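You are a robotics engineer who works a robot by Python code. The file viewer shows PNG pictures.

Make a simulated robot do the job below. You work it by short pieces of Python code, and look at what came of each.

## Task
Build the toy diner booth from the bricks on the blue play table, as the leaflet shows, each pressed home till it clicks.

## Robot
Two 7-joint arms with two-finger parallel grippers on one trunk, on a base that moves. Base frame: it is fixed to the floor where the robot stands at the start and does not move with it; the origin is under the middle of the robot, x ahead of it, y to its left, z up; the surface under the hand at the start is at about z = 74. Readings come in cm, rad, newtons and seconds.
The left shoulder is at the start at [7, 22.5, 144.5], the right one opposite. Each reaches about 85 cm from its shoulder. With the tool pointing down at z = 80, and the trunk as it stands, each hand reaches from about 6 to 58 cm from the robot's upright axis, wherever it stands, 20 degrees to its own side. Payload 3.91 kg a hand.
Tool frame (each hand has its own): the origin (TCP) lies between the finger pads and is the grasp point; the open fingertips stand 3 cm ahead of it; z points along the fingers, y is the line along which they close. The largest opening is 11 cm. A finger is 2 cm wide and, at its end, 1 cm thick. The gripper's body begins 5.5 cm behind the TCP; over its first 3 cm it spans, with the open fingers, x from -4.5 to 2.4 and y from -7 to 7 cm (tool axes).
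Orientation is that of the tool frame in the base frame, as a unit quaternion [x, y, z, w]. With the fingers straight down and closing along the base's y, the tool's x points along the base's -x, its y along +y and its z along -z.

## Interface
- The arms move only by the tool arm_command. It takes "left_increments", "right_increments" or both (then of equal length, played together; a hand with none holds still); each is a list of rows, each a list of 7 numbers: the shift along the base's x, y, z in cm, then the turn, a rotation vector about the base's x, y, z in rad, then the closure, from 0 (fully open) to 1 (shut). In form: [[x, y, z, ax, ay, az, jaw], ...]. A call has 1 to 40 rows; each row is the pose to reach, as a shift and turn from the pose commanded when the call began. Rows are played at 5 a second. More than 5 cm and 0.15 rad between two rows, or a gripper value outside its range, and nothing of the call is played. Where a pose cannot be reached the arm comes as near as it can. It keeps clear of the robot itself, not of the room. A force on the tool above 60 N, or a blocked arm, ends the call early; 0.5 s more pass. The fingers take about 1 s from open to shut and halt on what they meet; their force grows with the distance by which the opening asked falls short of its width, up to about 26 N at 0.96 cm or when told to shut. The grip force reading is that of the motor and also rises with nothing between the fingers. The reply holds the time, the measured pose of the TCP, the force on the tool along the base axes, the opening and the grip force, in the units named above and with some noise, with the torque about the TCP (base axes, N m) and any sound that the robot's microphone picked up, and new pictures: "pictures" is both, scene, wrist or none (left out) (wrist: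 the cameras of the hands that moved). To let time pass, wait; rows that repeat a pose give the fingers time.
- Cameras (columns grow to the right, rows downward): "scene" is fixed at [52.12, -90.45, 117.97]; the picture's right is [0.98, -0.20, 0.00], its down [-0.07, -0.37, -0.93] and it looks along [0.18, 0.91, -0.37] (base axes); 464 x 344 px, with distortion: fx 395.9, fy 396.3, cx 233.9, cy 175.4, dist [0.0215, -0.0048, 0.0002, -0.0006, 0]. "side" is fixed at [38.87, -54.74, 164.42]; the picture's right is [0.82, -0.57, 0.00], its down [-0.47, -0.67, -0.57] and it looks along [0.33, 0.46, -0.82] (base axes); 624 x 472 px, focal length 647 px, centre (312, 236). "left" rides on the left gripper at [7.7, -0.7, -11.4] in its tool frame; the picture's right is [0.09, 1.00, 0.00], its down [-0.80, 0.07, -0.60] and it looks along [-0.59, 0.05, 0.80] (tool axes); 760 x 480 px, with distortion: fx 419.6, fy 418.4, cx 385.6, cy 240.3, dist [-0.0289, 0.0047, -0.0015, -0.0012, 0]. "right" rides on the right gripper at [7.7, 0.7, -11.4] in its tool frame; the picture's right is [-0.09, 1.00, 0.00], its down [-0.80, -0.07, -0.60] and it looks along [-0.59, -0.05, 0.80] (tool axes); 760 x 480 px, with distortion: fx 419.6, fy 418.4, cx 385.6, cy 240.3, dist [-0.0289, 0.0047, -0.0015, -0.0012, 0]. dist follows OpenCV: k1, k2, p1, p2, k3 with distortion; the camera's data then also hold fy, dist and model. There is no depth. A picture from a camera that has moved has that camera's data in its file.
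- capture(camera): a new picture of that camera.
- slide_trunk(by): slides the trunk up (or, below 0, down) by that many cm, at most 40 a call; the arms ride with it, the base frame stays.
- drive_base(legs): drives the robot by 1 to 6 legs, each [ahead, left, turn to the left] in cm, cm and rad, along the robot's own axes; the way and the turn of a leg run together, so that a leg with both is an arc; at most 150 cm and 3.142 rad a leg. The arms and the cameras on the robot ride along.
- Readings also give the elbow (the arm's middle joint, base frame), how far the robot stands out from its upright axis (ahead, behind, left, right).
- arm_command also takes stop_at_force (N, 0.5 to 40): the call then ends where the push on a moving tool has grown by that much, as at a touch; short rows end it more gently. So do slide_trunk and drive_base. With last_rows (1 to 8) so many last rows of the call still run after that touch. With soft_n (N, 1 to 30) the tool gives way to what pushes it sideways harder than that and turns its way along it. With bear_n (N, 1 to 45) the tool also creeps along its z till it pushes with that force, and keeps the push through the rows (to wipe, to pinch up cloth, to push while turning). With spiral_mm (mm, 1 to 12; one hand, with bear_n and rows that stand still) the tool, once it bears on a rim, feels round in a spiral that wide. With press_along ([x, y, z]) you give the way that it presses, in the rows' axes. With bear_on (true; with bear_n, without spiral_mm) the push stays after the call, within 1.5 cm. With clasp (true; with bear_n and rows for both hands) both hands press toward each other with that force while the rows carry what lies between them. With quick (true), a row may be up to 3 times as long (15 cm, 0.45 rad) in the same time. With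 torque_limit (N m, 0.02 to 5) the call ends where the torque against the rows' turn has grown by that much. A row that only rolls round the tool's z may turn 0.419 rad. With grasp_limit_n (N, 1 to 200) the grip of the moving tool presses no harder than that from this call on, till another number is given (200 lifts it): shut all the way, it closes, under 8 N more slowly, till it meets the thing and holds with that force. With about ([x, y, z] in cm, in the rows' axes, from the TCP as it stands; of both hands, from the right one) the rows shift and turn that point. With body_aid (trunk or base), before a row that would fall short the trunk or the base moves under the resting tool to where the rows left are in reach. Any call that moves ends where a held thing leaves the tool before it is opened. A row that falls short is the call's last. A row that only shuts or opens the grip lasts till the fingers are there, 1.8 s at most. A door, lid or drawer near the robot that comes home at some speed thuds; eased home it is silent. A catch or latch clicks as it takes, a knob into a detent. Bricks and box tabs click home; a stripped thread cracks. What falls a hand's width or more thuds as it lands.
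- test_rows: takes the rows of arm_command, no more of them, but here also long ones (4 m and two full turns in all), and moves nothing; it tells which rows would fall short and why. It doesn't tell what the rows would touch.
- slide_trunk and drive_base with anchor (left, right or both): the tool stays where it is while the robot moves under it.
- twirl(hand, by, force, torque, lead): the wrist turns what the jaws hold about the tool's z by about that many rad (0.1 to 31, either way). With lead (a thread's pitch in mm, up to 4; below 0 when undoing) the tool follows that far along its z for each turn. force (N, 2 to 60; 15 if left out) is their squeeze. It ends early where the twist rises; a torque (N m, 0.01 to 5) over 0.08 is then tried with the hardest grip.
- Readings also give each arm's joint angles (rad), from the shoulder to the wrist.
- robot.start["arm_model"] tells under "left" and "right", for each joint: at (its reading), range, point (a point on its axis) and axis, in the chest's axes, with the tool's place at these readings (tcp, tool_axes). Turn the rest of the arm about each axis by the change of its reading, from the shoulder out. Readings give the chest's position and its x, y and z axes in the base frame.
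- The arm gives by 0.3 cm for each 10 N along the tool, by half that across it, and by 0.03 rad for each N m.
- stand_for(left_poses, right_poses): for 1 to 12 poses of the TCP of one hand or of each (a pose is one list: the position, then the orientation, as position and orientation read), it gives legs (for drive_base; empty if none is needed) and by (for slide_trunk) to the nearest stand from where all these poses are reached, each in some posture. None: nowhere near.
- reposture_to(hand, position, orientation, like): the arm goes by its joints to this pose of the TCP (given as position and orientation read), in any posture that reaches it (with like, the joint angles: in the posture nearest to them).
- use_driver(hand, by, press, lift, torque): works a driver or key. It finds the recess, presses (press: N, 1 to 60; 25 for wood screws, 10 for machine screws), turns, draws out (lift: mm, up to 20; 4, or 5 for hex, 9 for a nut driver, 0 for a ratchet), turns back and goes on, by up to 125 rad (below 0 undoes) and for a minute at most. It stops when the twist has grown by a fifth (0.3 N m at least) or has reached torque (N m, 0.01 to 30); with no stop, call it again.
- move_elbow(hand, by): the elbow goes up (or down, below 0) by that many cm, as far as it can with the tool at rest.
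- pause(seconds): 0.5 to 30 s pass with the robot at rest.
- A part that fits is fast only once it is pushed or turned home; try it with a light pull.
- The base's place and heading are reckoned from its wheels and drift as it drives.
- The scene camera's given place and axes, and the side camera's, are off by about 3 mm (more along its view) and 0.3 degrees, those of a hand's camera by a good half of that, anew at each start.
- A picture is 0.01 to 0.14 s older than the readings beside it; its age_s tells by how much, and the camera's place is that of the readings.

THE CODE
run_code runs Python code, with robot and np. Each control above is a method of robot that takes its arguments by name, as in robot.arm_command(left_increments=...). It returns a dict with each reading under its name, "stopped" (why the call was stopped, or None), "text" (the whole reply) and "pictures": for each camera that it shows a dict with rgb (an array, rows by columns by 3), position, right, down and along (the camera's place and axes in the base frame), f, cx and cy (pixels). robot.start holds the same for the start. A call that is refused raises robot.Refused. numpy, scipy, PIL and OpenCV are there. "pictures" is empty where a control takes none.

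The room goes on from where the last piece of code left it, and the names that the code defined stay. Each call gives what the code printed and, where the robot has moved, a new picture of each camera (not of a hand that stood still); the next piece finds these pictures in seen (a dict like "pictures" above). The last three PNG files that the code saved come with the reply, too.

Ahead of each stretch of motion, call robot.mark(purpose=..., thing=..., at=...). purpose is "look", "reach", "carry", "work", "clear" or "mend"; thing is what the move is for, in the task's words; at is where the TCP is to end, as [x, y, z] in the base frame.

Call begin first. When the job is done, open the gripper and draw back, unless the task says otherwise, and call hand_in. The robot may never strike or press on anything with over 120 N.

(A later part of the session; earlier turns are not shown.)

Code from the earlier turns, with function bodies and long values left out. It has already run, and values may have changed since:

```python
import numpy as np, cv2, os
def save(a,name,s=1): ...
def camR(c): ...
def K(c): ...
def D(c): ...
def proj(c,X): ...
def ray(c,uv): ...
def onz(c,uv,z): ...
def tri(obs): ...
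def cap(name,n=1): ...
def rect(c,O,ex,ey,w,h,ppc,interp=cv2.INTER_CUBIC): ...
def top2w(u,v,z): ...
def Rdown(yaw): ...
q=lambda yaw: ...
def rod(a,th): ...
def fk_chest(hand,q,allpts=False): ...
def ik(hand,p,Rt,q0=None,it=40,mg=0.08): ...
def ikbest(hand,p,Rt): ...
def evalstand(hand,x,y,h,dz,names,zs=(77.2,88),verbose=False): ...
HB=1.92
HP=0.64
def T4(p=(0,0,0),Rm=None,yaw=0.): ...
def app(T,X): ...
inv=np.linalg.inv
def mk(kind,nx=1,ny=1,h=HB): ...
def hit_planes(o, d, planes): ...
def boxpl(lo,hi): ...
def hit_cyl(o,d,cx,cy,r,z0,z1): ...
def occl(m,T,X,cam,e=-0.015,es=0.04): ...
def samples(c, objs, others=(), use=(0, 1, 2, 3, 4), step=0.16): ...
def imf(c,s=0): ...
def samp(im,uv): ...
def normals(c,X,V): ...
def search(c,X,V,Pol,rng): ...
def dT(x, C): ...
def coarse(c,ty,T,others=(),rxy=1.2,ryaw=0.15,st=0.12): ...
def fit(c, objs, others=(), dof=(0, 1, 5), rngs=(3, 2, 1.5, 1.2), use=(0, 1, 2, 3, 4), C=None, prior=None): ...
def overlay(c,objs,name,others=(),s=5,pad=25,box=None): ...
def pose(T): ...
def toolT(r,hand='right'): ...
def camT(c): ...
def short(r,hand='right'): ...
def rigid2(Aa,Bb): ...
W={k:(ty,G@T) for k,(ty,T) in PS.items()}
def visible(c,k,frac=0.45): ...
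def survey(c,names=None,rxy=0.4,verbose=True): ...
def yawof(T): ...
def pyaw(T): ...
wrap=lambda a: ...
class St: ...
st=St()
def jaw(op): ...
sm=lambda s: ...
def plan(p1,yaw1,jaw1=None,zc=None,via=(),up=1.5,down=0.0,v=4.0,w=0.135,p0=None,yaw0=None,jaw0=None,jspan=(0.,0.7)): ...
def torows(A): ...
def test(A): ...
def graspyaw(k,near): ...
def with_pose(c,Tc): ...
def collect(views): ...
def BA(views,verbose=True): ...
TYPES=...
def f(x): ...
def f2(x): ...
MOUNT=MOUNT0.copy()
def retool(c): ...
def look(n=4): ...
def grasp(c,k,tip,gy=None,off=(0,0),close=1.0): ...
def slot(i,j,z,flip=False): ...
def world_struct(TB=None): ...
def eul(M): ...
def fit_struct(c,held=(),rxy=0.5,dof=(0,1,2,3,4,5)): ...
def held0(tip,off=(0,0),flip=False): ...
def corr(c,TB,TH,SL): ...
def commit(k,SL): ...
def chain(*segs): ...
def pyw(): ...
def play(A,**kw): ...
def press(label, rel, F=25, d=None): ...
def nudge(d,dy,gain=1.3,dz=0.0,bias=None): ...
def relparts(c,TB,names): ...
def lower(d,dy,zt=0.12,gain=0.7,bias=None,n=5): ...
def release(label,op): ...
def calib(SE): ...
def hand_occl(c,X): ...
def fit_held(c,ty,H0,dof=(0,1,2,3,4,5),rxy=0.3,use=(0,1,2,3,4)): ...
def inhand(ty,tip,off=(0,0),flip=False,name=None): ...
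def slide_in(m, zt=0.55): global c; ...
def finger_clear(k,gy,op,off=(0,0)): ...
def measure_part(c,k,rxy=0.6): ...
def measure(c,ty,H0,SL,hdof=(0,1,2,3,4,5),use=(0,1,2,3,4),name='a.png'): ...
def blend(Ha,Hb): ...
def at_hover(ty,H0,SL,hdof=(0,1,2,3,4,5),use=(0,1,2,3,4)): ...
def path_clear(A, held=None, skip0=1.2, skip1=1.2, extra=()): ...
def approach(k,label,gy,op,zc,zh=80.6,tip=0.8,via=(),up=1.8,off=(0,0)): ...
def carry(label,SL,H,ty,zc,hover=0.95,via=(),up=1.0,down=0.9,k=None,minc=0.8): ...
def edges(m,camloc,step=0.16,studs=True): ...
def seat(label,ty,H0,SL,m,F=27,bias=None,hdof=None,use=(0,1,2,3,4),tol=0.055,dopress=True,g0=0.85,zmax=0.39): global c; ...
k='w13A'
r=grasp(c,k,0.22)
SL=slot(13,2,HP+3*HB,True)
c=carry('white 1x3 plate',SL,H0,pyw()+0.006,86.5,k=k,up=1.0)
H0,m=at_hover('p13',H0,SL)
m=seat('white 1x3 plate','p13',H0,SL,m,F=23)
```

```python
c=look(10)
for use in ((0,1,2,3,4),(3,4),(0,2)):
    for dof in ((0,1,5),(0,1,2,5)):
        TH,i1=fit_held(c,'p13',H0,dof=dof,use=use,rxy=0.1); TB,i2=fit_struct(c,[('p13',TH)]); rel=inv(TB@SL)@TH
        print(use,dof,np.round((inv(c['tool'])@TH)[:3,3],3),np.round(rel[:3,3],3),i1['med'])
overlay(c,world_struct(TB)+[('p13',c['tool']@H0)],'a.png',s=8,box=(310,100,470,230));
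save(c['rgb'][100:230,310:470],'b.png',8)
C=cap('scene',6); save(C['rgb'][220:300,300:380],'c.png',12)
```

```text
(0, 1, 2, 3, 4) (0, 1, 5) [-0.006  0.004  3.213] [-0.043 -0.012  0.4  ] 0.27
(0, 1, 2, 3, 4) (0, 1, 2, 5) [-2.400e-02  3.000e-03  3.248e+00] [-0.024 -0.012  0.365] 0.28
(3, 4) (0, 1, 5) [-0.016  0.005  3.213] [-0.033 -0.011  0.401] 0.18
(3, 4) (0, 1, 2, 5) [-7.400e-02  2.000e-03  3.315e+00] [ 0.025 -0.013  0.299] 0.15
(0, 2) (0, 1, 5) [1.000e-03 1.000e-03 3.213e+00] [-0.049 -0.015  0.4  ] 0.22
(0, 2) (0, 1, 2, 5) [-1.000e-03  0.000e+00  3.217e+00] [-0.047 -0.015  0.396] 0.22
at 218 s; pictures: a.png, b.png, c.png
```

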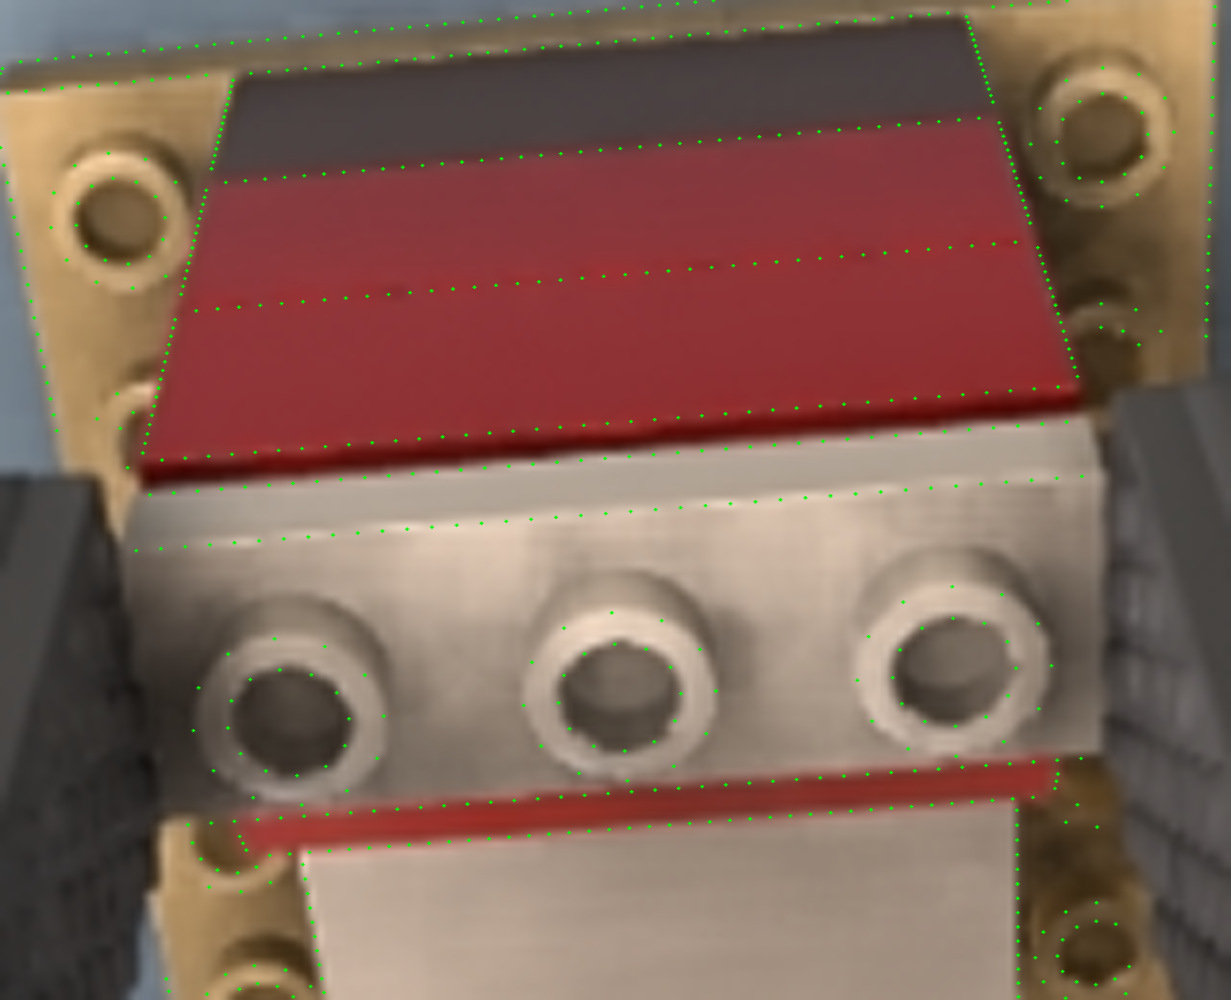

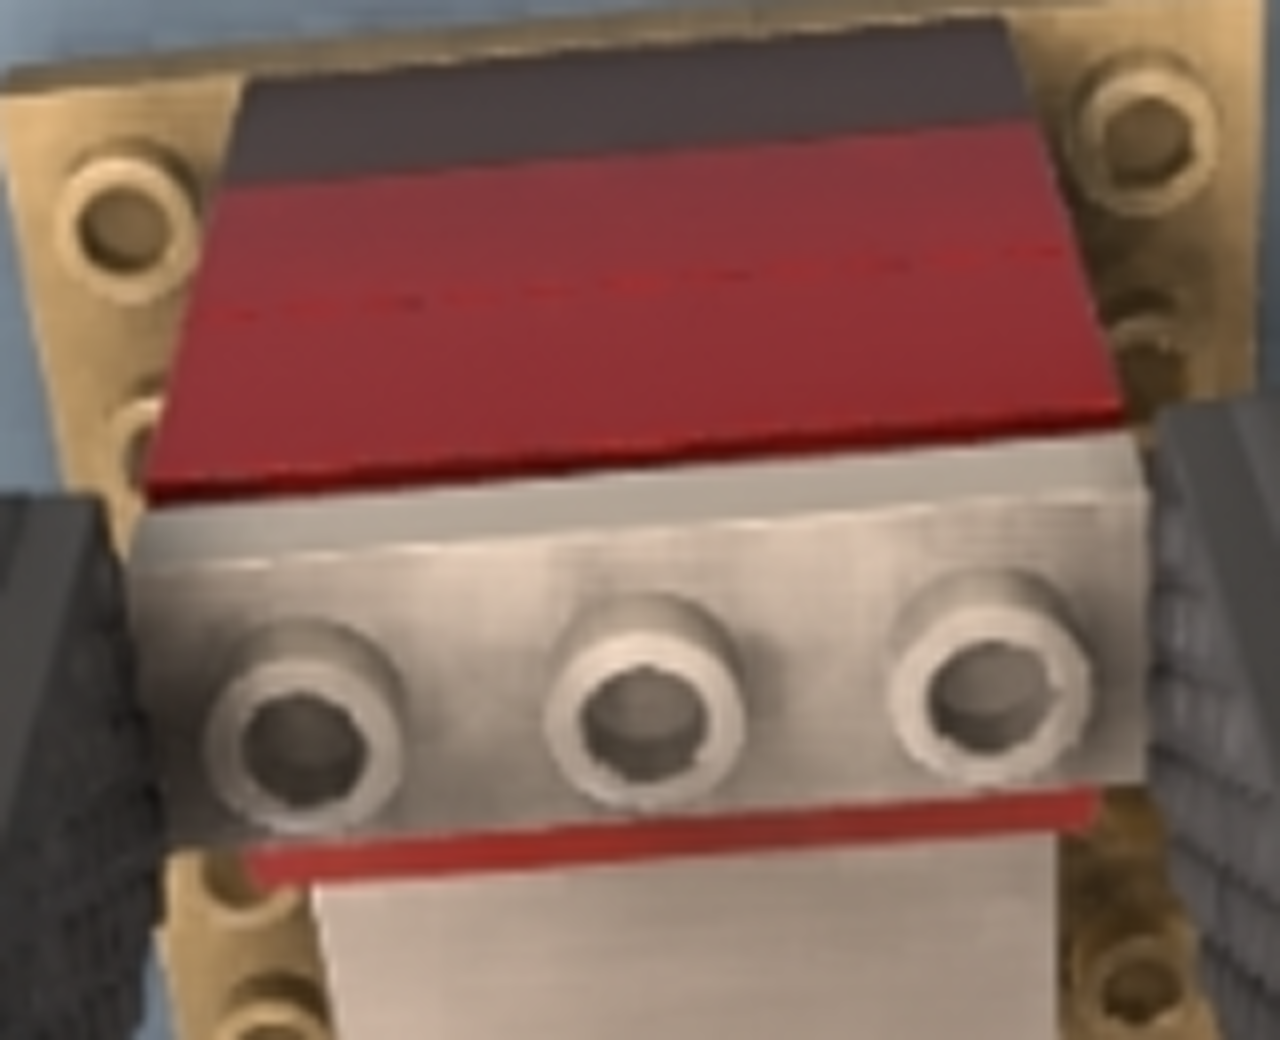

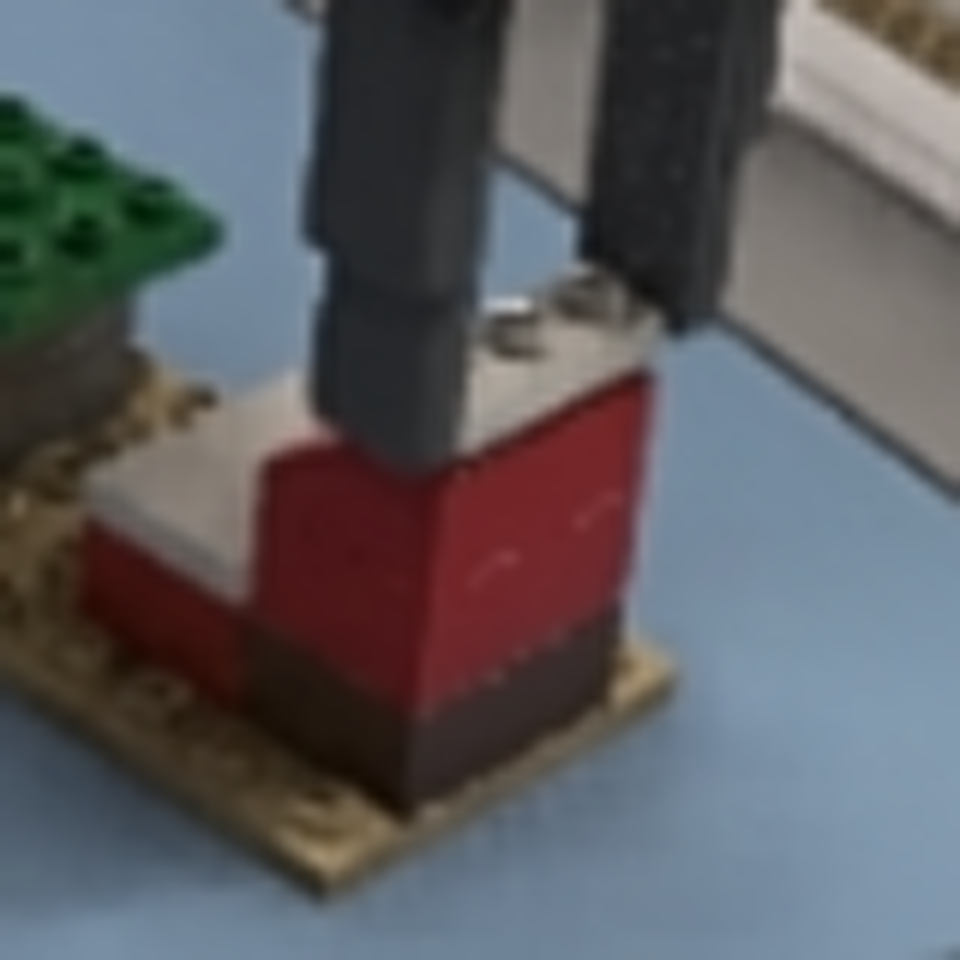

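```python
rel=m[2].copy(); rel[2,3]=0.34
r=press('white 1x3 plate',rel,23); print('HEARD',r.get('heard')); c=look(); m=measure(c,'p13',H0,SL,hdof=None,name=None)
save(c['rgb'][100:230,310:470],'b.png',6)
save(np.rot90(c['rgb'][0:470,0:130],-1).copy(),'c.png',3)
```

```text
t=219.4 pos [80.47, -39.02, 83.58] F [0.7, 1.0, 18.7] tq [0.04, 0.04, 0.08] gap 4.72 gf 25.8 stop None ["right joints allow a turn about the tool's z of: [2.967, -2.967]", 'heard: click']
   meas-cmd [-0.03 -0.04  0.64] rot [ 0.0028  0.0006 -0.0043] q [0.806, 1.52, -1.801, 1.045, -0.628, 0.403, -0.005] rows 4
HEARD click
slip [0.017 0.001] 0.24 | base [ 76.06 -29.54  73.94 -65.18] [ 0.0012 -0.0039  0.    ] 682 0.17 | rel [-0.02  -0.014  0.057] [ 0.0042 -0.0027  0.0029]
at 219 s; pictures: scene, right, side, b.png, c.png
```

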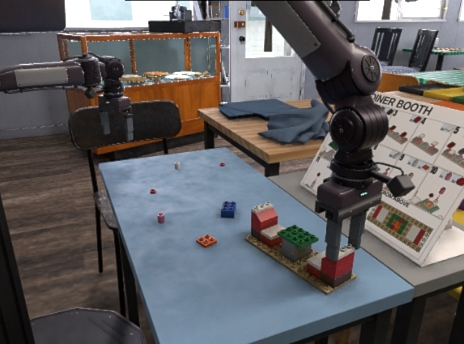

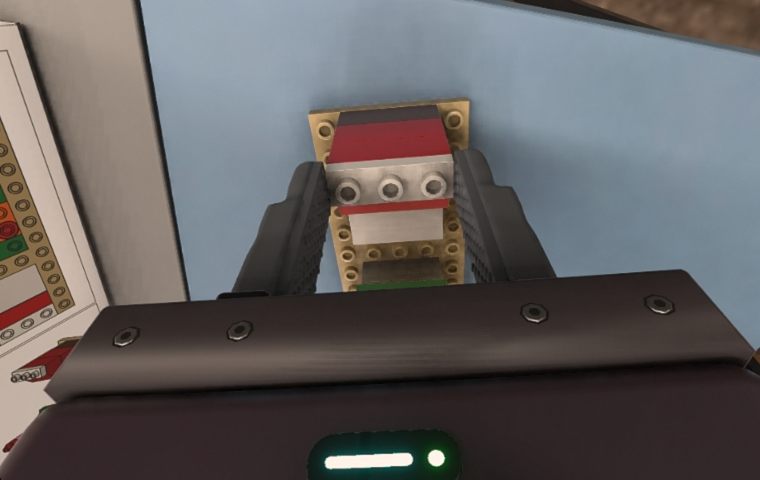

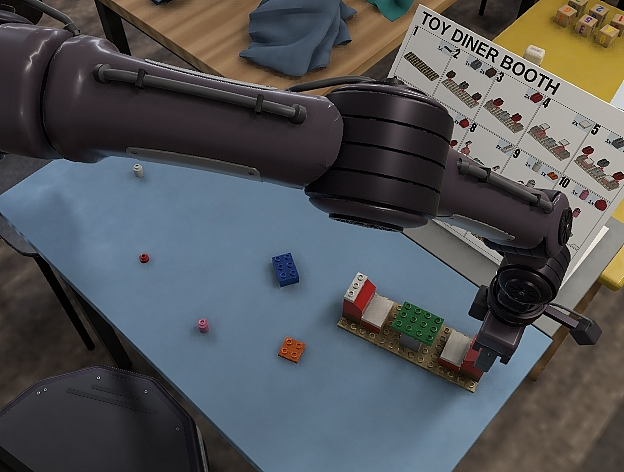

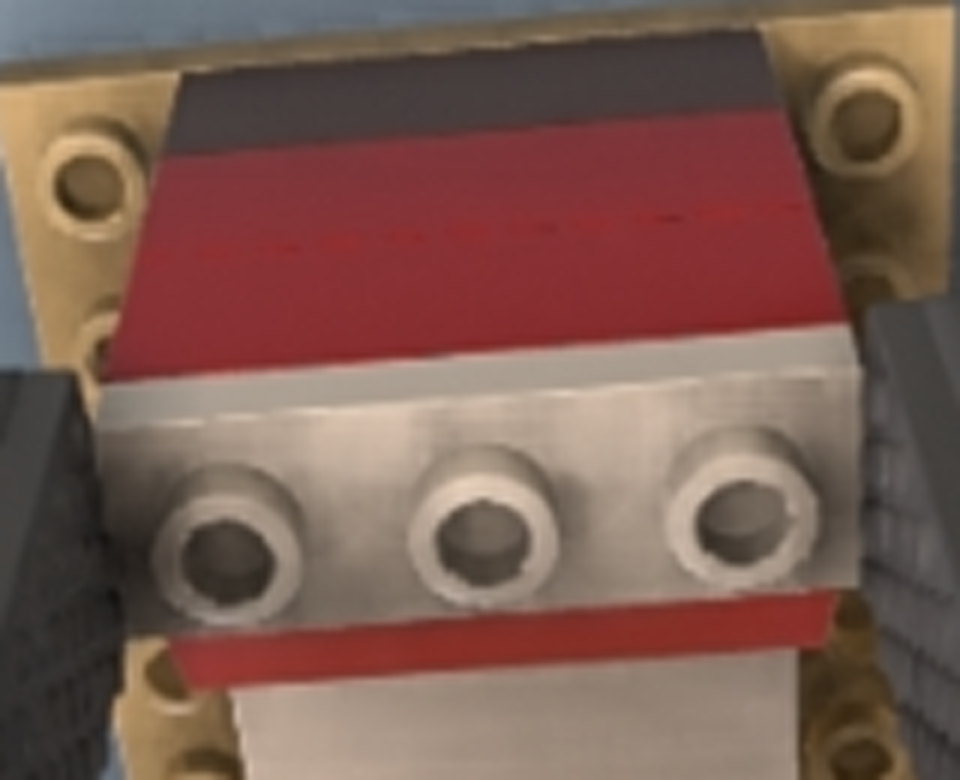

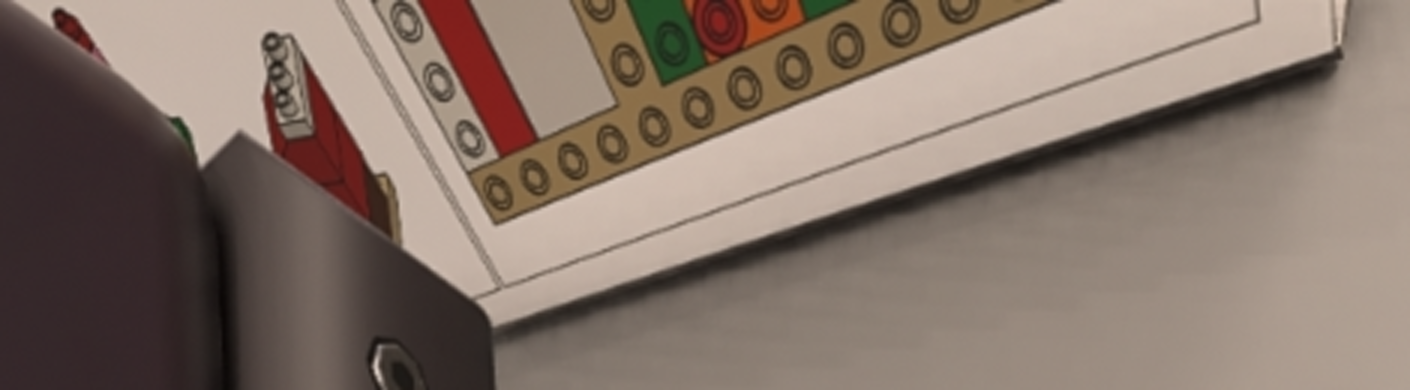

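```python
commit('w13A',SL)
release('white 1x3 plate',6.5)
k='orange'; c=approach(k,'orange 2x2 plate',graspyaw(k,2.0),4.4,86.5,zh=79.4,tip=0.76,up=1.6)
r=grasp(c,k,0.77)
cg=look(); H=held0(0.77); TH,inf=fit_held(cg,'p22',H); Hh=inv(cg['tool'])@TH
print('in hand',np.round(Hh[:3,3],3),eul(inv(H)@Hh),pose(TH),inf['n'],inf['N'],inf['med']); overlay(cg,[('p22',TH)],'a.png',s=8);
```

```text
t=220.4 pos [80.42, -39.05, 83.54] F [0.1, -0.1, -0.4] tq [-0.05, 0.0, -0.01] gap 6.52 gf 0.0 stop None ["right joints allow a turn about the tool's z of: [2.967, -2.967]"]
   meas-cmd [-0.08 -0.07 -0.06] rot [ 0.0011  0.0017 -0.0043] q [0.808, 1.534, -1.798, 1.066, -0.632, 0.391, -0.005] rows 2
finger clearance (4.88, 'base') path (1.55, 'p13', [79.4, -38.1, 86.0])
t=223.1 pos [59.56, -20.24, 79.43] F [0.3, -0.4, 0.8] tq [0.04, -0.02, -0.02] gap 4.42 gf 0.1 stop None ["right joints allow a turn about the tool's z of: [2.618, -3.316]"]
   meas-cmd [-0.01  0.12  0.03] rot [ 0.0003  0.0045 -0.0071] q [0.709, 1.588, -1.885, 1.941, -0.419, -0.326, 0.316] rows 12
orange at [ 59.77 -20.19  74.   -60.11] moved [ 0.2   0.17  0.   -0.11] score 0.79 199 201 0.18 free z [ 59.77 -20.2   74.02 -60.1 ] 0.17
shift [ 0.24  0.08 -1.71] dyaw 0.007
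t=225.1 pos [59.69, -20.21, 77.9] F [-0.3, 0.1, -0.1] tq [0.03, -0.01, 0.04] gap 2.45 gf 26.0 stop None ["right joints allow a turn about the tool's z of: [2.618, -3.316]"]
   meas-cmd [-0.12  0.04  0.21] rot [-0.0007  0.0027 -0.0095] q [0.689, 1.532, -1.892, 1.881, -0.389, -0.321, 0.312] rows 5
in hand [-5.900e-02  2.000e-03  3.768e+00] [ 0.0004 -0.0023 -0.0025] [ 59.71 -20.25  74.06 119.76] 158 164 0.19
at 225 s; pictures: scene, right, side, a.png
```

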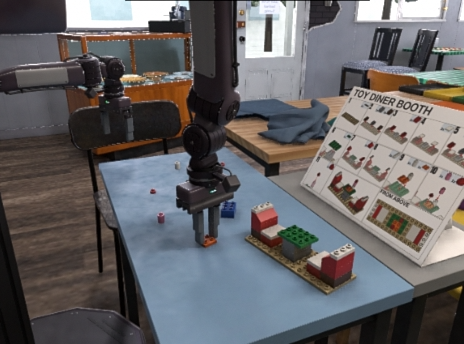

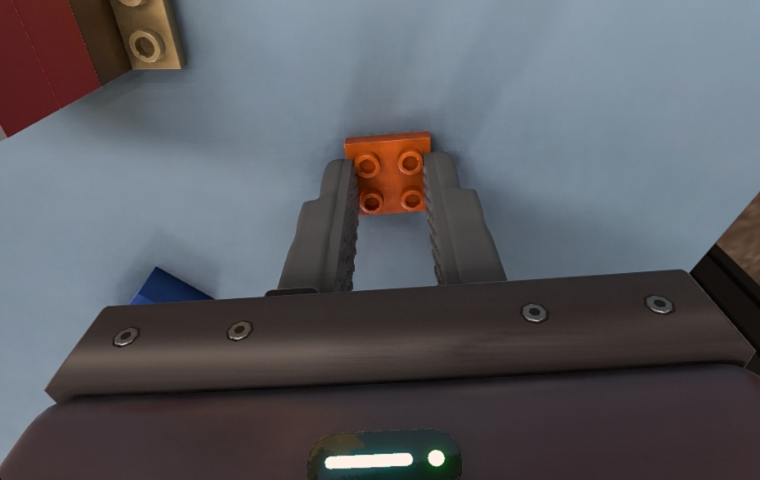

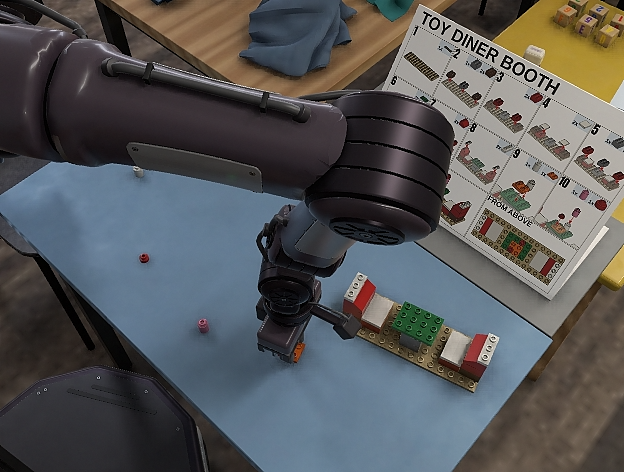

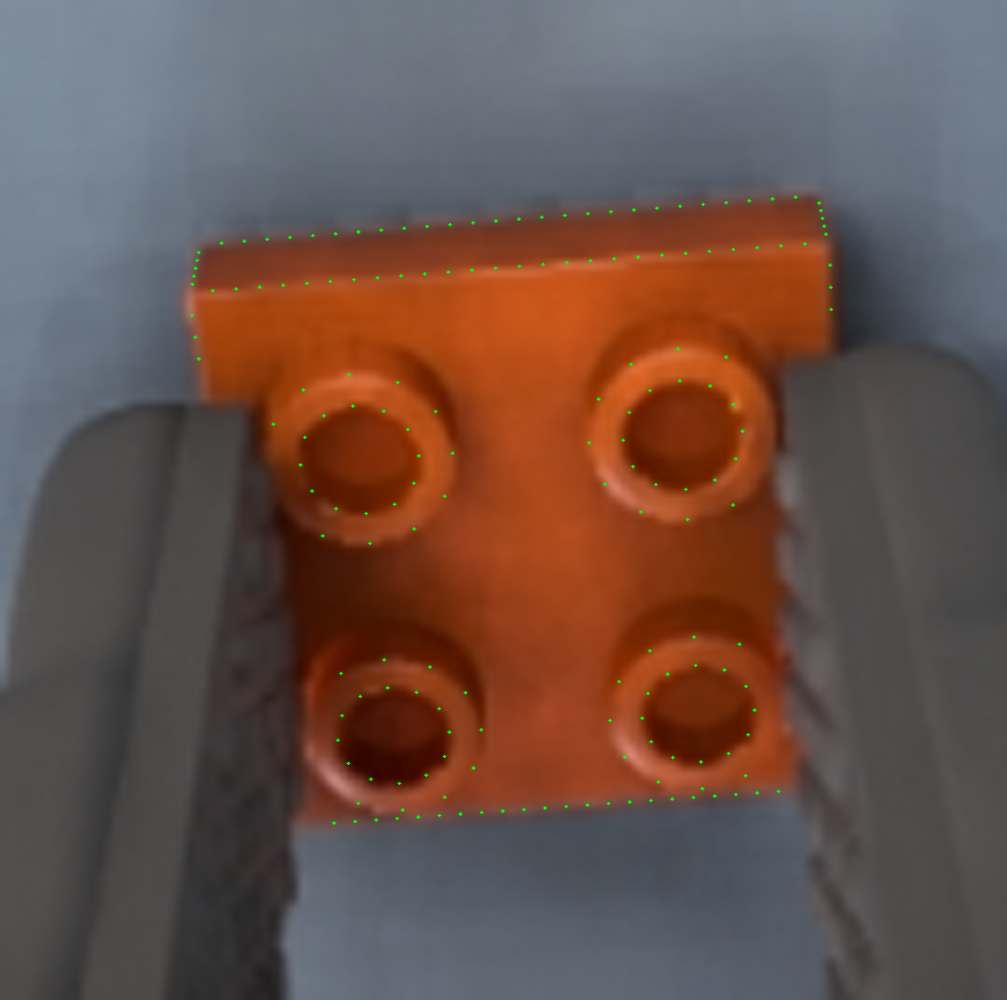

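```python
H0=Hh
SL=slot(6.5,1.5,2*HP+2*HB,True); c=carry('orange 2x2 plate',SL,H0,pyw()+0.006,85.8,k=k,up=1.0,hover=1.0)
H0,m=at_hover('p22',H0,SL)
m=seat('orange 2x2 plate','p22',H0,SL,m,F=23,zmax=0.41)
```

```text
path (1.53, 'slope', [69.2, -26.1, 85.8])
t=227.6 pos [75.38, -29.99, 83.85] F [-0.2, -1.4, -0.3] tq [-0.01, -0.03, 0.01] gap 2.45 gf 26.2 stop None ["right joints allow a turn about the tool's z of: [2.793, -3.142]"]
   meas-cmd [ 0.02 -0.06 -0.04] rot [ 0.      0.     -0.0027] q [0.829, 1.644, -1.733, 1.496, -0.672, 0.106, 0.157] rows 11
held [5.00e-03 3.00e-03 3.65e+00] [-0.0005 -0.0001  0.0024] 162 166 0.18 | base [ 76.09 -29.58  73.95 -65.14] [-0.0027 -0.0046  0.    ] 667 709 0.14
rel [-0.096  0.06   1.123] [ 0.0048 -0.0067  0.0015]
grip pose change 0.134
t=228.6 pos [75.38, -29.88, 83.45] F [0.2, -0.3, 0.9] tq [-0.01, -0.01, 0.01] gap 2.45 gf 26.5 stop None ["right joints allow a turn about the tool's z of: [2.793, -3.142]"]
   meas-cmd [-0.01 -0.   -0.  ] rot [-0.0034  0.0021 -0.0042] q [0.824, 1.632, -1.738, 1.484, -0.661, 0.108, 0.161] rows 3
slip [ 0.001 -0.001] 0.2 | base [ 76.11 -29.58  73.99 -65.17] [-0.0038 -0.0049  0.    ] 656 0.15 | rel [-0.054  0.043  0.614] [ 0.0062 -0.006   0.0001]
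t=229.6 pos [75.5, -29.85, 83.16] F [-0.3, 0.0, 6.0] tq [0.01, 0.04, -0.04] gap 2.45 gf 26.5 stop None ["right joints allow a turn about the tool's z of: [2.793, -3.142]"]
   meas-cmd [ 0.1  -0.01  0.16] rot [-0.0028 -0.0006 -0.0042] q [0.819, 1.621, -1.74, 1.471, -0.656, 0.11, 0.162] rows 4
slip [ 0.001 -0.001] 0.21 | base [ 76.2  -29.58  73.95 -65.12] [-0.0039 -0.0051  0.    ] 658 0.17 | rel [-0.005 -0.009  0.346] [ 0.0055 -0.0054 -0.0017]
t=230.6 pos [75.49, -29.84, 82.91] F [-2.8, -0.1, 18.9] tq [0.06, 0.09, 0.02] gap 2.45 gf 25.7 stop None ["right joints allow a turn about the tool's z of: [2.793, -3.142]", 'heard: click']
   meas-cmd [ 0.09 -0.    0.75] rot [-0.0028 -0.0006 -0.0042] q [0.812, 1.606, -1.744, 1.452, -0.646, 0.119, 0.162] rows 4
HEARD click
slip [-0.005  0.   ] 0.2 | base [ 76.2  -29.58  74.02 -65.07] [-0.0045 -0.0067  0.    ] 634 0.16 | rel [-0.01  -0.008  0.028] [ 0.0055 -0.0067 -0.002 ]
at 231 s; pictures: scene, right, side, a.png
```

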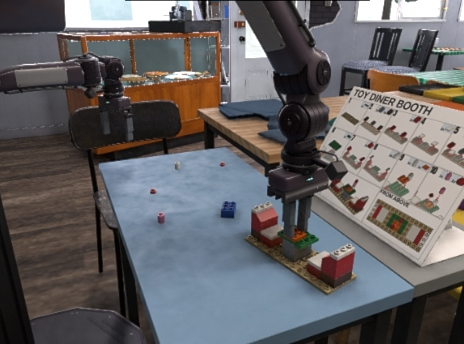

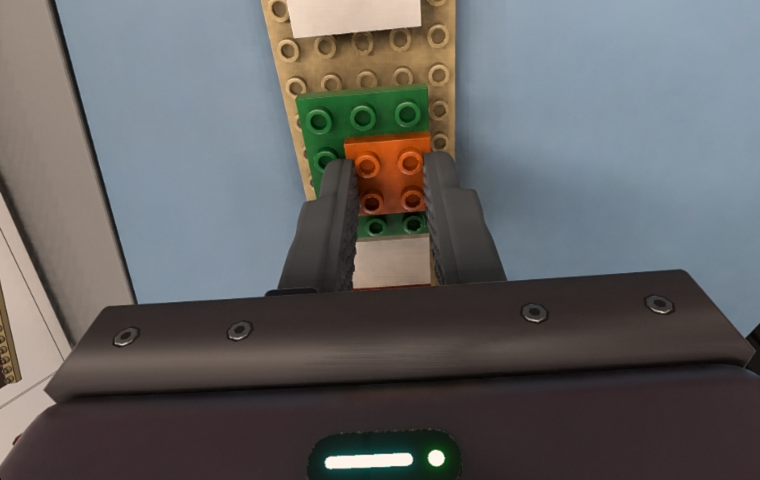

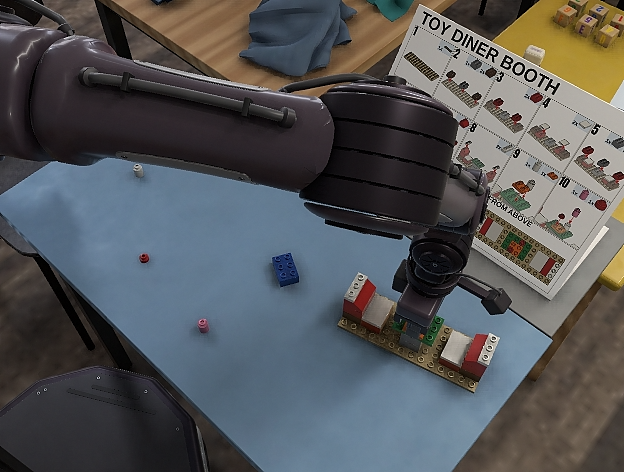

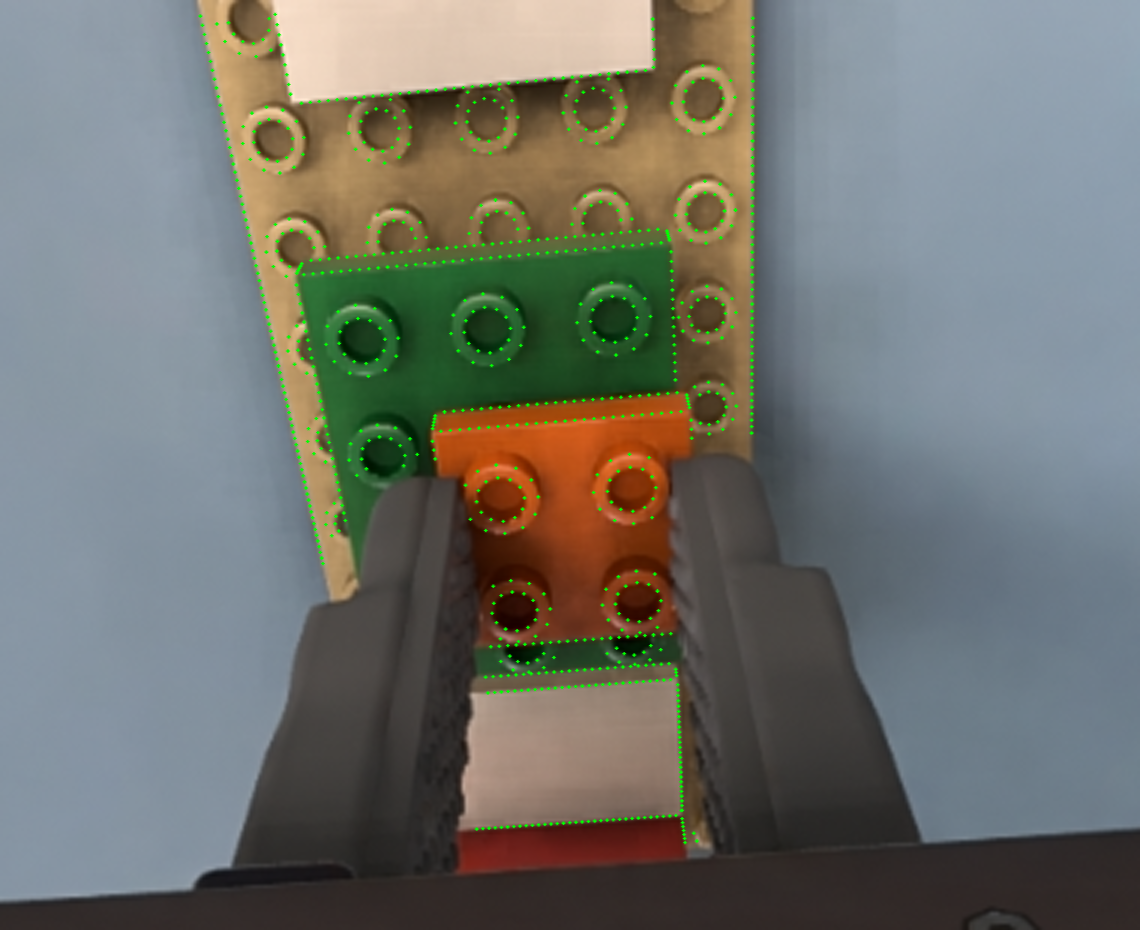

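```python
commit('orange',SL)
def inhand_round(ty,tip,off=(0,0),name=None):
    cg=look(6); z=(cg['tool'][2,3]-73.98)*0.75+0.25*(st.p[2]-73.98); H=held0(z-3,off)
    TH,inf=fit_held(cg,ty,H,dof=(0,1)); Hh=inv(cg['tool'])@TH
    T2,i2=fit_held(cg,ty,Hh,dof=(0,1,2),rxy=0.05)
    print('in hand',np.round(Hh[:3,3],3),pose(TH),inf['n'],inf['N'],inf['med'],'free z',np.round((inv(cg['tool'])@T2)[:3,3],3),i2['med'])
    if name: overlay(cg,[(ty,TH)],name,s=10)
    assert np.linalg.norm(Hh[:2,3]-H[:2,3])<0.35 and abs(z-3-tip)<0.25
    return Hh
release('orange 2x2 plate',4.0)
k='wround'; W[k]=(W[k][0],T4(W[k][1][:3,3]+[0.27,0,0])); c=approach(k,'white round brick',pyw(),3.2,86.3,zh=80.4,tip=1.22,up=1.2)
r=grasp(c,k,1.22,gy=st.yaw); assert 1.2<r['right_finger_gap']<1.7
H0=inhand_round('rb',1.22,name='b.png')
SL=slot(7,3,2*HP+2*HB,True); c=carry('white round brick',slot(7,3+0.22/1.6,2*HP+2*HB,True),H0,pyw()+0.006,87.3,k=k,up=1.0,hover=1.0,down=1.3)
H0,m=at_hover('rb',H0,SL,hdof=(0,1))
```

```text
t=231.5 pos [75.44, -29.71, 82.92] F [0.8, -0.1, 0.3] tq [-0.01, 0.02, 0.01] gap 3.94 gf 0.1 stop None ["right joints allow a turn about the tool's z of: [2.793, -3.142]"]
   meas-cmd [ 0.04  0.13 -0.01] rot [ 0.0044 -0.0005 -0.0042] q [0.81, 1.621, -1.742, 1.47, -0.639, 0.119, 0.164] rows 2
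finger clearance (10.04, 'rr1') path (1.85, 'p13', [71.7, -18.5, 86.3])
t=236.4 pos [57.33, 24.38, 80.3] F [-0.1, -0.3, -0.3] tq [-0.01, 0.02, -0.02] gap 3.17 gf 0.1 stop None ["right joints allow a turn about the tool's z of: [4.538, -4.712]"]
   meas-cmd [-0.05 -0.02 -0.1 ] rot [ 0.0022  0.0034 -0.0031] q [1.028, 0.325, -1.644, 1.258, -1.155, -0.407, 1.127] rows 19
wround at [57.36 24.4  74.    0.  ] moved [-0.02  0.    0.    0.  ] score 0.66 101 103 0.19 free z [57.35 24.42 73.96  0.  ] 0.19
shift [ 0.05 -0.02 -2.13] dyaw 0.000
t=238.1 pos [57.45, 24.3, 78.34] F [-0.1, 0.3, -0.5] tq [0.02, 0.03, -0.02] gap 1.45 gf 25.8 stop None ["right joints allow a turn about the tool's z of: [4.538, -4.712]"]
   meas-cmd [ 0.03 -0.08  0.09] rot [-0.0006  0.0028 -0.0031] q [1.0, 0.3, -1.662, 1.189, -1.105, -0.4, 1.077] rows 5
in hand [-0.163 -0.01   4.331] [ 57.39  24.46  73.99 114.8 ] 89 103 0.36 free z [-0.091 -0.008  4.195] 0.25
path (1.52, 'p13', [73.8, -18.2, 87.3])
t=243.4 pos [78.17, -29.77, 84.45] F [-0.5, 0.5, 0.5] tq [-0.05, 0.0, 0.02] gap 1.44 gf 25.9 stop None ["right joints allow a turn about the tool's z of: [2.793, -2.967]"]
   meas-cmd [-0.08 -0.08 -0.  ] rot [ 0.0017 -0.0011 -0.0064] q [0.799, 1.592, -1.649, 1.389, -0.728, 0.148, 0.126] rows 21
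held [-0.164  0.006  4.331] [ 0.  0. -0.] 88 103 0.4 | base [ 76.16 -29.55  74.02 -65.16] [-0.002  -0.0035  0.    ] 819 860 0.17
rel [-0.16  -0.179  0.955] [ 0.0011 -0.0039  0.0004]
grip pose change 0.016
at 243 s; pictures: scene, right, side, b.png, a.png
```

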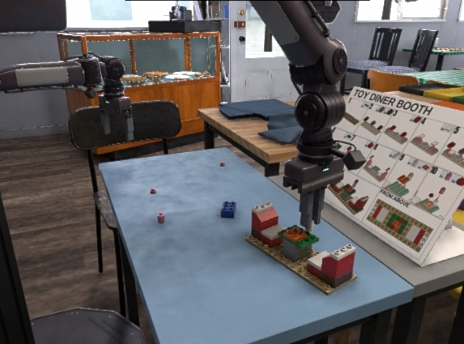

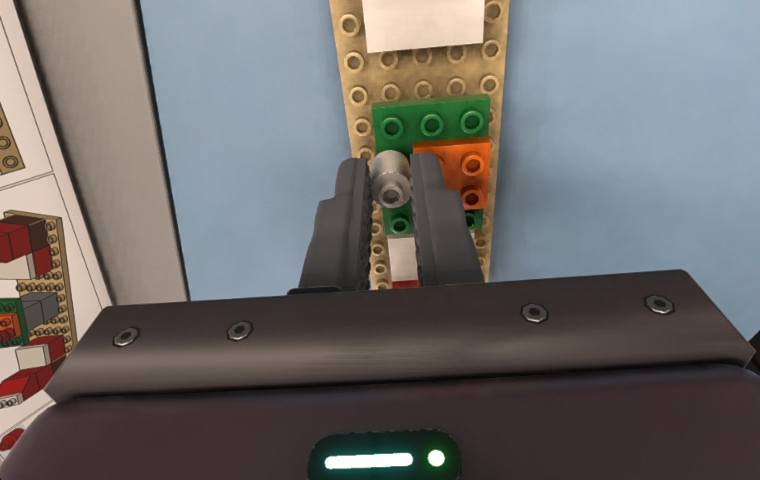

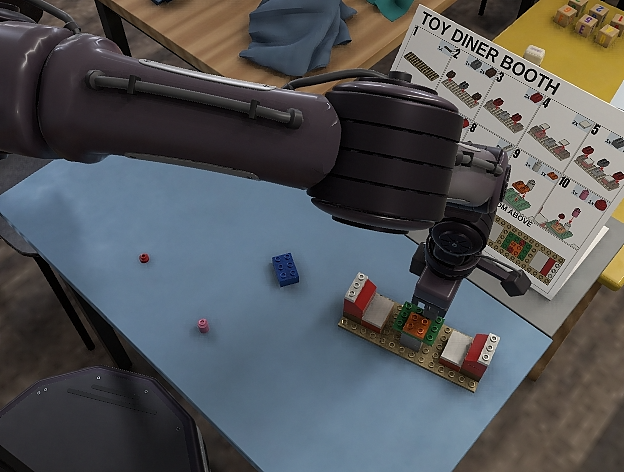

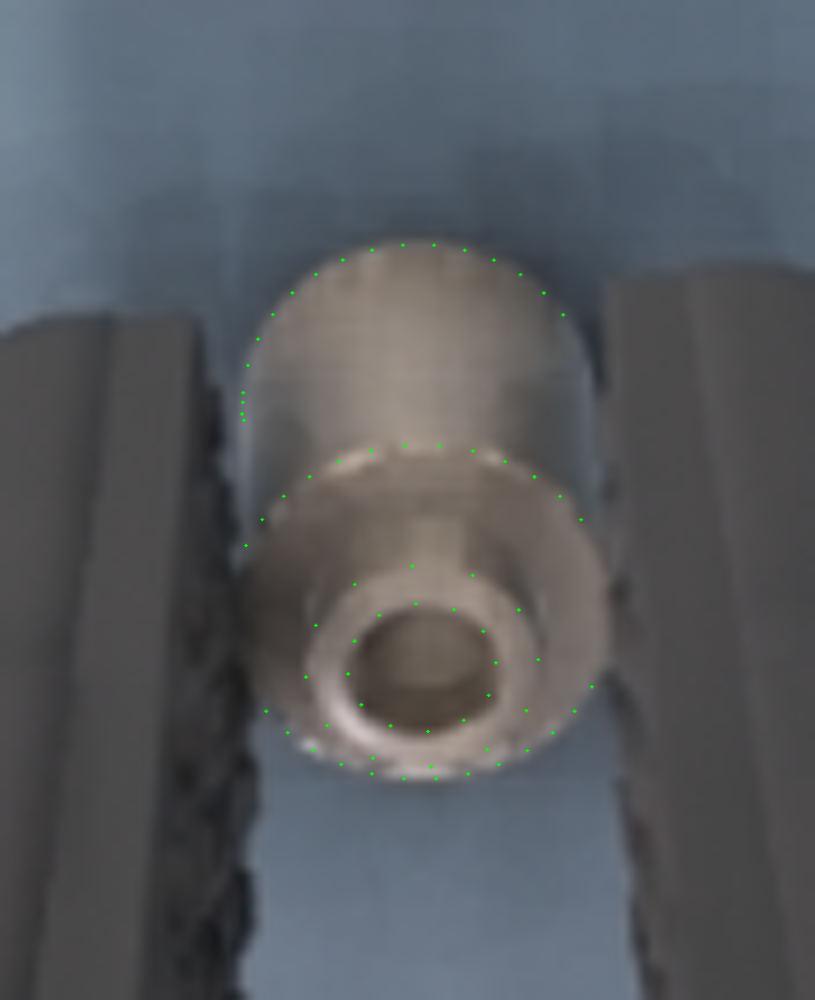

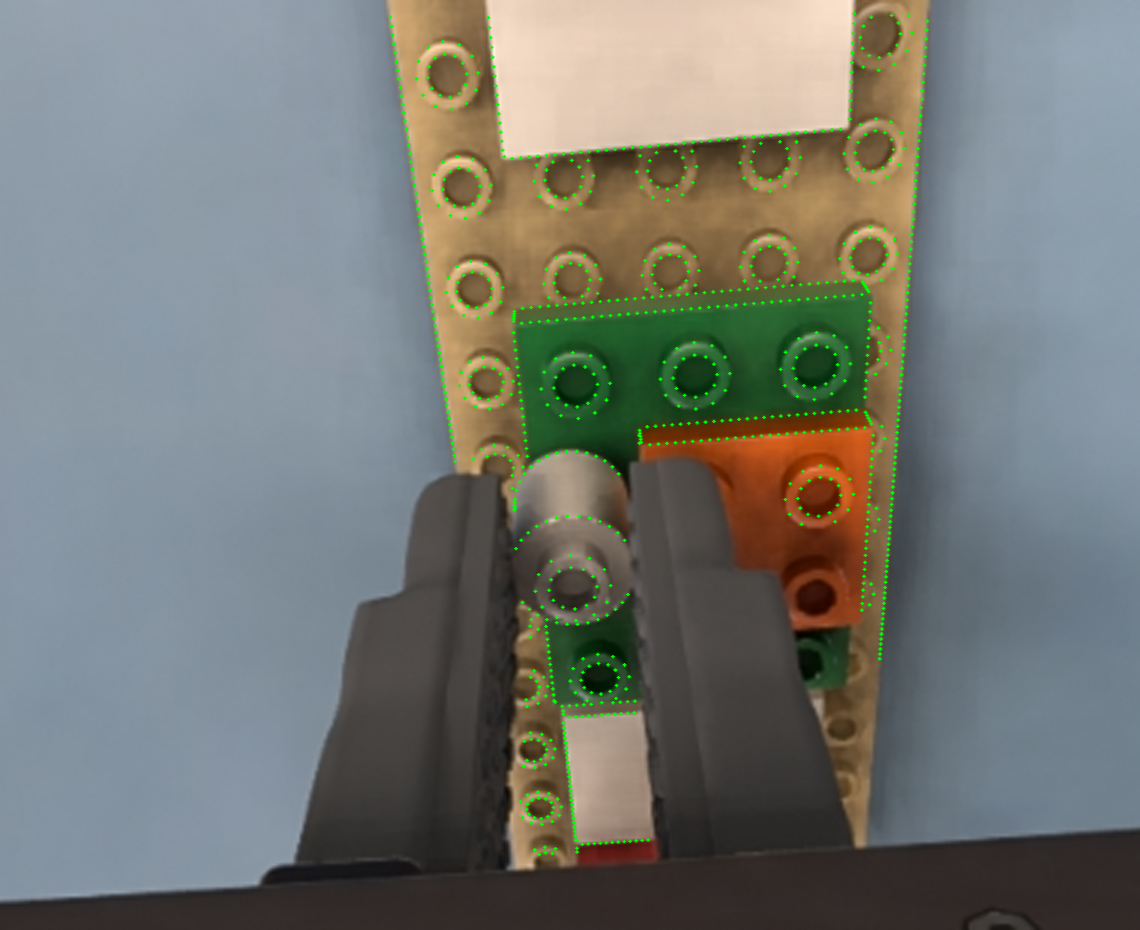

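```python
def setz(ty,H,z):
    H=H.copy(); cp=MOUNT[:3,3]; mid=H[:3,3]-[0,0,TYPES[ty]['h']*0.7]; s=(z-H[2,3])/(mid[2]-cp[2]); H[:3,3]+=(mid-cp)*s; return H
H0=setz('rb',H0,4.27); print(H0[:3,3]); m=measure(c,'rb',H0,SL,hdof=None,name=None)
def slide_in_y(m,zt=0.55):
    global c
    d,dy,rel,TH,TB=m; Rz=T4(yaw=st.yaw)[:3,:3]; dl=Rz.T@d; p0=st.p.copy(); dz=dl[2]+zt
    play([np.r_[p0+Rz@[dl[0]*fx,dl[1]*fy,dz*fz],st.yaw,st.jaw] for fy,fx,fz in ((0,.5,.5),(0.1,.85,.93),(0.55,.85,.97),(0.85,.85,1))],check=False)
    c=look()
slide_in_y(m); m=measure(c,'rb',H0,SL,hdof=None,name=None)
m=seat('white round brick','rb',H0,SL,m,F=15,g0=0.7,zmax=0.40)
```

```text
[-1.30190749e-01 -1.52290387e-04  4.27000000e+00]
slip [-0.007  0.019] 0.38 | base [ 76.16 -29.55  74.02 -65.16] [-0.0019 -0.0036  0.    ] 818 0.16 | rel [-0.194 -0.185  1.016] [ 0.0012 -0.0039  0.0004]
t=244.5 pos [78.2, -29.79, 83.91] F [0.6, -0.3, 0.0] tq [0.01, 0.02, -0.02] gap 1.44 gf 26.3 stop None ["right joints allow a turn about the tool's z of: [2.793, -3.142]"]
   meas-cmd [ 0.18 -0.16 -0.07] rot [ 0.0017 -0.0011 -0.0064] q [0.792, 1.581, -1.655, 1.386, -0.714, 0.147, 0.133] rows 4
slip [-0.007  0.006] 0.4 | base [ 76.21 -29.64  74.   -65.15] [-0.0014 -0.0025  0.    ] 807 0.17 | rel [ 0.025 -0.114  0.553] [ 0.0002 -0.0036  0.0003]
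t=245.2 pos [78.0, -29.69, 83.94] F [0.0, 0.4, 0.0] tq [0.0, 0.0, -0.02] gap 1.44 gf 26.5 stop None ["right joints allow a turn about the tool's z of: [2.793, -3.142]"]
   meas-cmd [ 0.    0.03 -0.  ] rot [ 0.0017 -0.0011 -0.0064] q [0.791, 1.585, -1.655, 1.389, -0.71, 0.147, 0.133] rows 3
slip [-0.011 -0.002] 0.33 | base [ 76.26 -29.56  73.99 -65.09] [-0.002  -0.0045  0.    ] 768 0.17 | rel [-0.007  0.035  0.53 ] [ 0.0007 -0.0041  0.0004]
t=246.3 pos [78.02, -29.76, 83.66] F [-0.6, -0.3, 3.1] tq [-0.02, 0.0, 0.02] gap 1.44 gf 26.0 stop None ["right joints allow a turn about the tool's z of: [2.793, -3.142]"]
   meas-cmd [ 0.01 -0.06  0.09] rot [ 0.0017 -0.0011 -0.0064] q [0.785, 1.574, -1.658, 1.377, -0.705, 0.148, 0.133] rows 4
slip [-0.015 -0.006] 0.45 | base [ 76.16 -29.63  73.91 -65.16] [-0.0017 -0.0034  0.    ] 753 0.16 | rel [0.003 0.002 0.299] [ 0.0008 -0.0037  0.0007]
t=247.1 pos [78.0, -29.75, 83.38] F [-0.8, 0.5, 10.3] tq [0.01, 0.08, 0.02] gap 1.44 gf 26.0 stop None ["right joints allow a turn about the tool's z of: [2.793, -3.142]", 'heard: click']
   meas-cmd [-0.01 -0.05  0.45] rot [ 0.0034 -0.0021 -0.0091] q [0.78, 1.562, -1.66, 1.363, -0.698, 0.154, 0.133] rows 4
HEARD click
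slip [-0.01  0.  ] 0.35 | base [ 76.21 -29.56  74.01 -65.23] [-0.0011 -0.0046  0.    ] 747 0.16 | rel [-0.001 -0.002 -0.   ] [ 0.0014 -0.004  -0.0003]
at 247 s; pictures: scene, right, side
```

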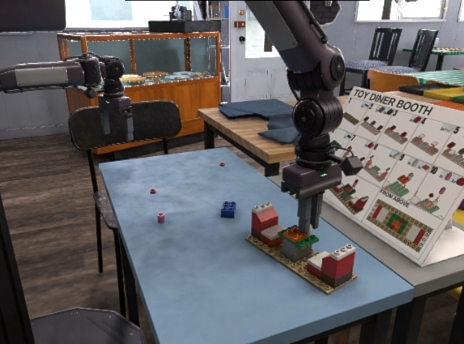

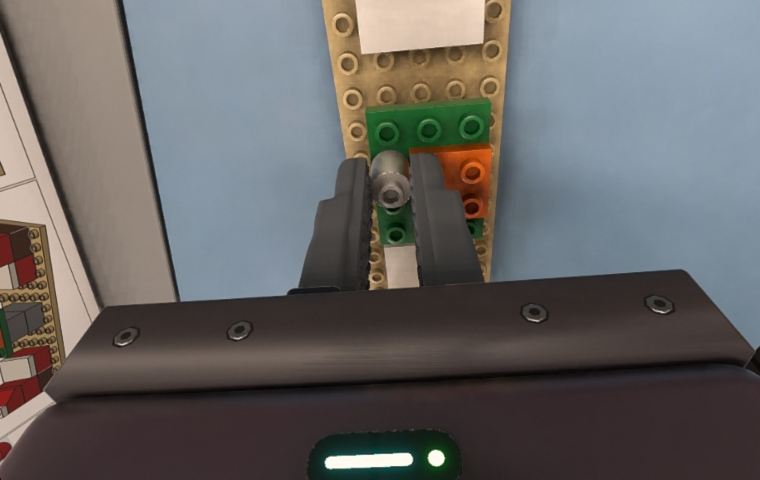

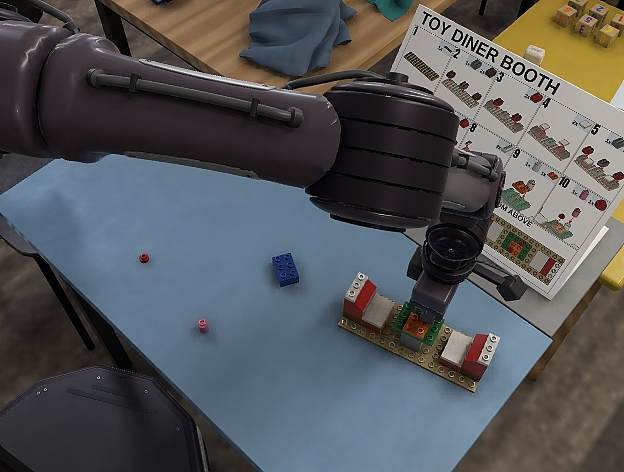

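```python
commit('wround',SL)
def inhand_round(ty,tip,off=(0,0),name=None):
    cg=look(6); zk=(cg['tool'][2,3]-73.98)*0.7+0.3*(st.p[2]-73.98); H=held0(zk-3,off)
    TH,inf=fit_held(cg,ty,H,dof=(0,1)); Hh=inv(cg['tool'])@TH
    T2,i2=fit_held(cg,ty,Hh,dof=(0,1,2),rxy=0.05); zv=(inv(cg['tool'])@T2)[2,3]
    z=0.55*zk+0.25*(3+tip)+0.2*np.clip(zv,zk-0.2,zk+0.2); Hh=setz(ty,Hh,z)
    print('in hand',np.round(Hh[:3,3],3),'z kin %.3f vis %.3f'%(zk,zv),inf['n'],inf['N'],inf['med'],i2['med'])
    if name: overlay(cg,[(ty,cg['tool']@Hh)],name,s=10)
    assert np.linalg.norm(Hh[:2,3]-H[:2,3])<0.35 and abs(z-3-tip)<0.25
    return Hh
release('white round brick',2.8)
k='rr2'; W[k]=(W[k][0],T4(W[k][1][:3,3]+[0.2,0.1,0])); c=approach(k,'red round plate',pyw(),2.6,87.0,zh=79.3,tip=0.75,up=1.6)
r=grasp(c,k,0.74,gy=st.yaw)
H0=inhand_round('rp',0.74,name='b.png')
```

```text
t=248.0 pos [78.03, -29.75, 83.36] F [-0.8, 0.1, -0.2] tq [0.01, -0.01, 0.02] gap 2.83 gf 0.0 stop None ["right joints allow a turn about the tool's z of: [2.793, -3.142]"]
   meas-cmd [ 0.02 -0.05 -0.04] rot [ 0.0028  0.0006 -0.0091] q [0.78, 1.567, -1.658, 1.37, -0.702, 0.15, 0.134] rows 2
finger clearance (14.29, 'pink') path (1.74, 'rb', [77.2, -28.6, 86.2])
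t=251.8 pos [49.41, 7.71, 79.17] F [0.2, 0.4, 0.7] tq [0.04, -0.01, 0.0] gap 2.64 gf 0.1 stop None ["right joints allow a turn about the tool's z of: [5.236, -4.538]"]
   meas-cmd [-0.02  0.14 -0.13] rot [ 0.0034 -0.0022 -0.0021] q [0.853, 0.747, -1.749, 1.869, -1.018, -0.684, 1.234] rows 17
rr2 at [49.45  7.5  74.    0.  ] moved [ 0.02 -0.07  0.    0.  ] score 0.73 83 87 0.37 free z [49.4   7.64 73.66  0.  ] 0.16
shift [ 0.09 -0.23 -1.48] dyaw 0.000
t=254.2 pos [49.43, 7.27, 77.85] F [0.3, 0.0, 0.4] tq [0.01, -0.04, 0.02] gap 0.83 gf 25.4 stop None ["right joints allow a turn about the tool's z of: [5.061, -4.538]"]
   meas-cmd [-0.09 -0.1   0.06] rot [ 0.0044 -0.0005 -0.0021] q [0.833, 0.747, -1.763, 1.833, -0.96, -0.684, 1.18] rows 5
in hand [-0.118  0.012  3.861] z kin 3.848 vis 4.168 41 54 0.32 0.46
at 254 s; pictures: scene, right, side, b.png
```

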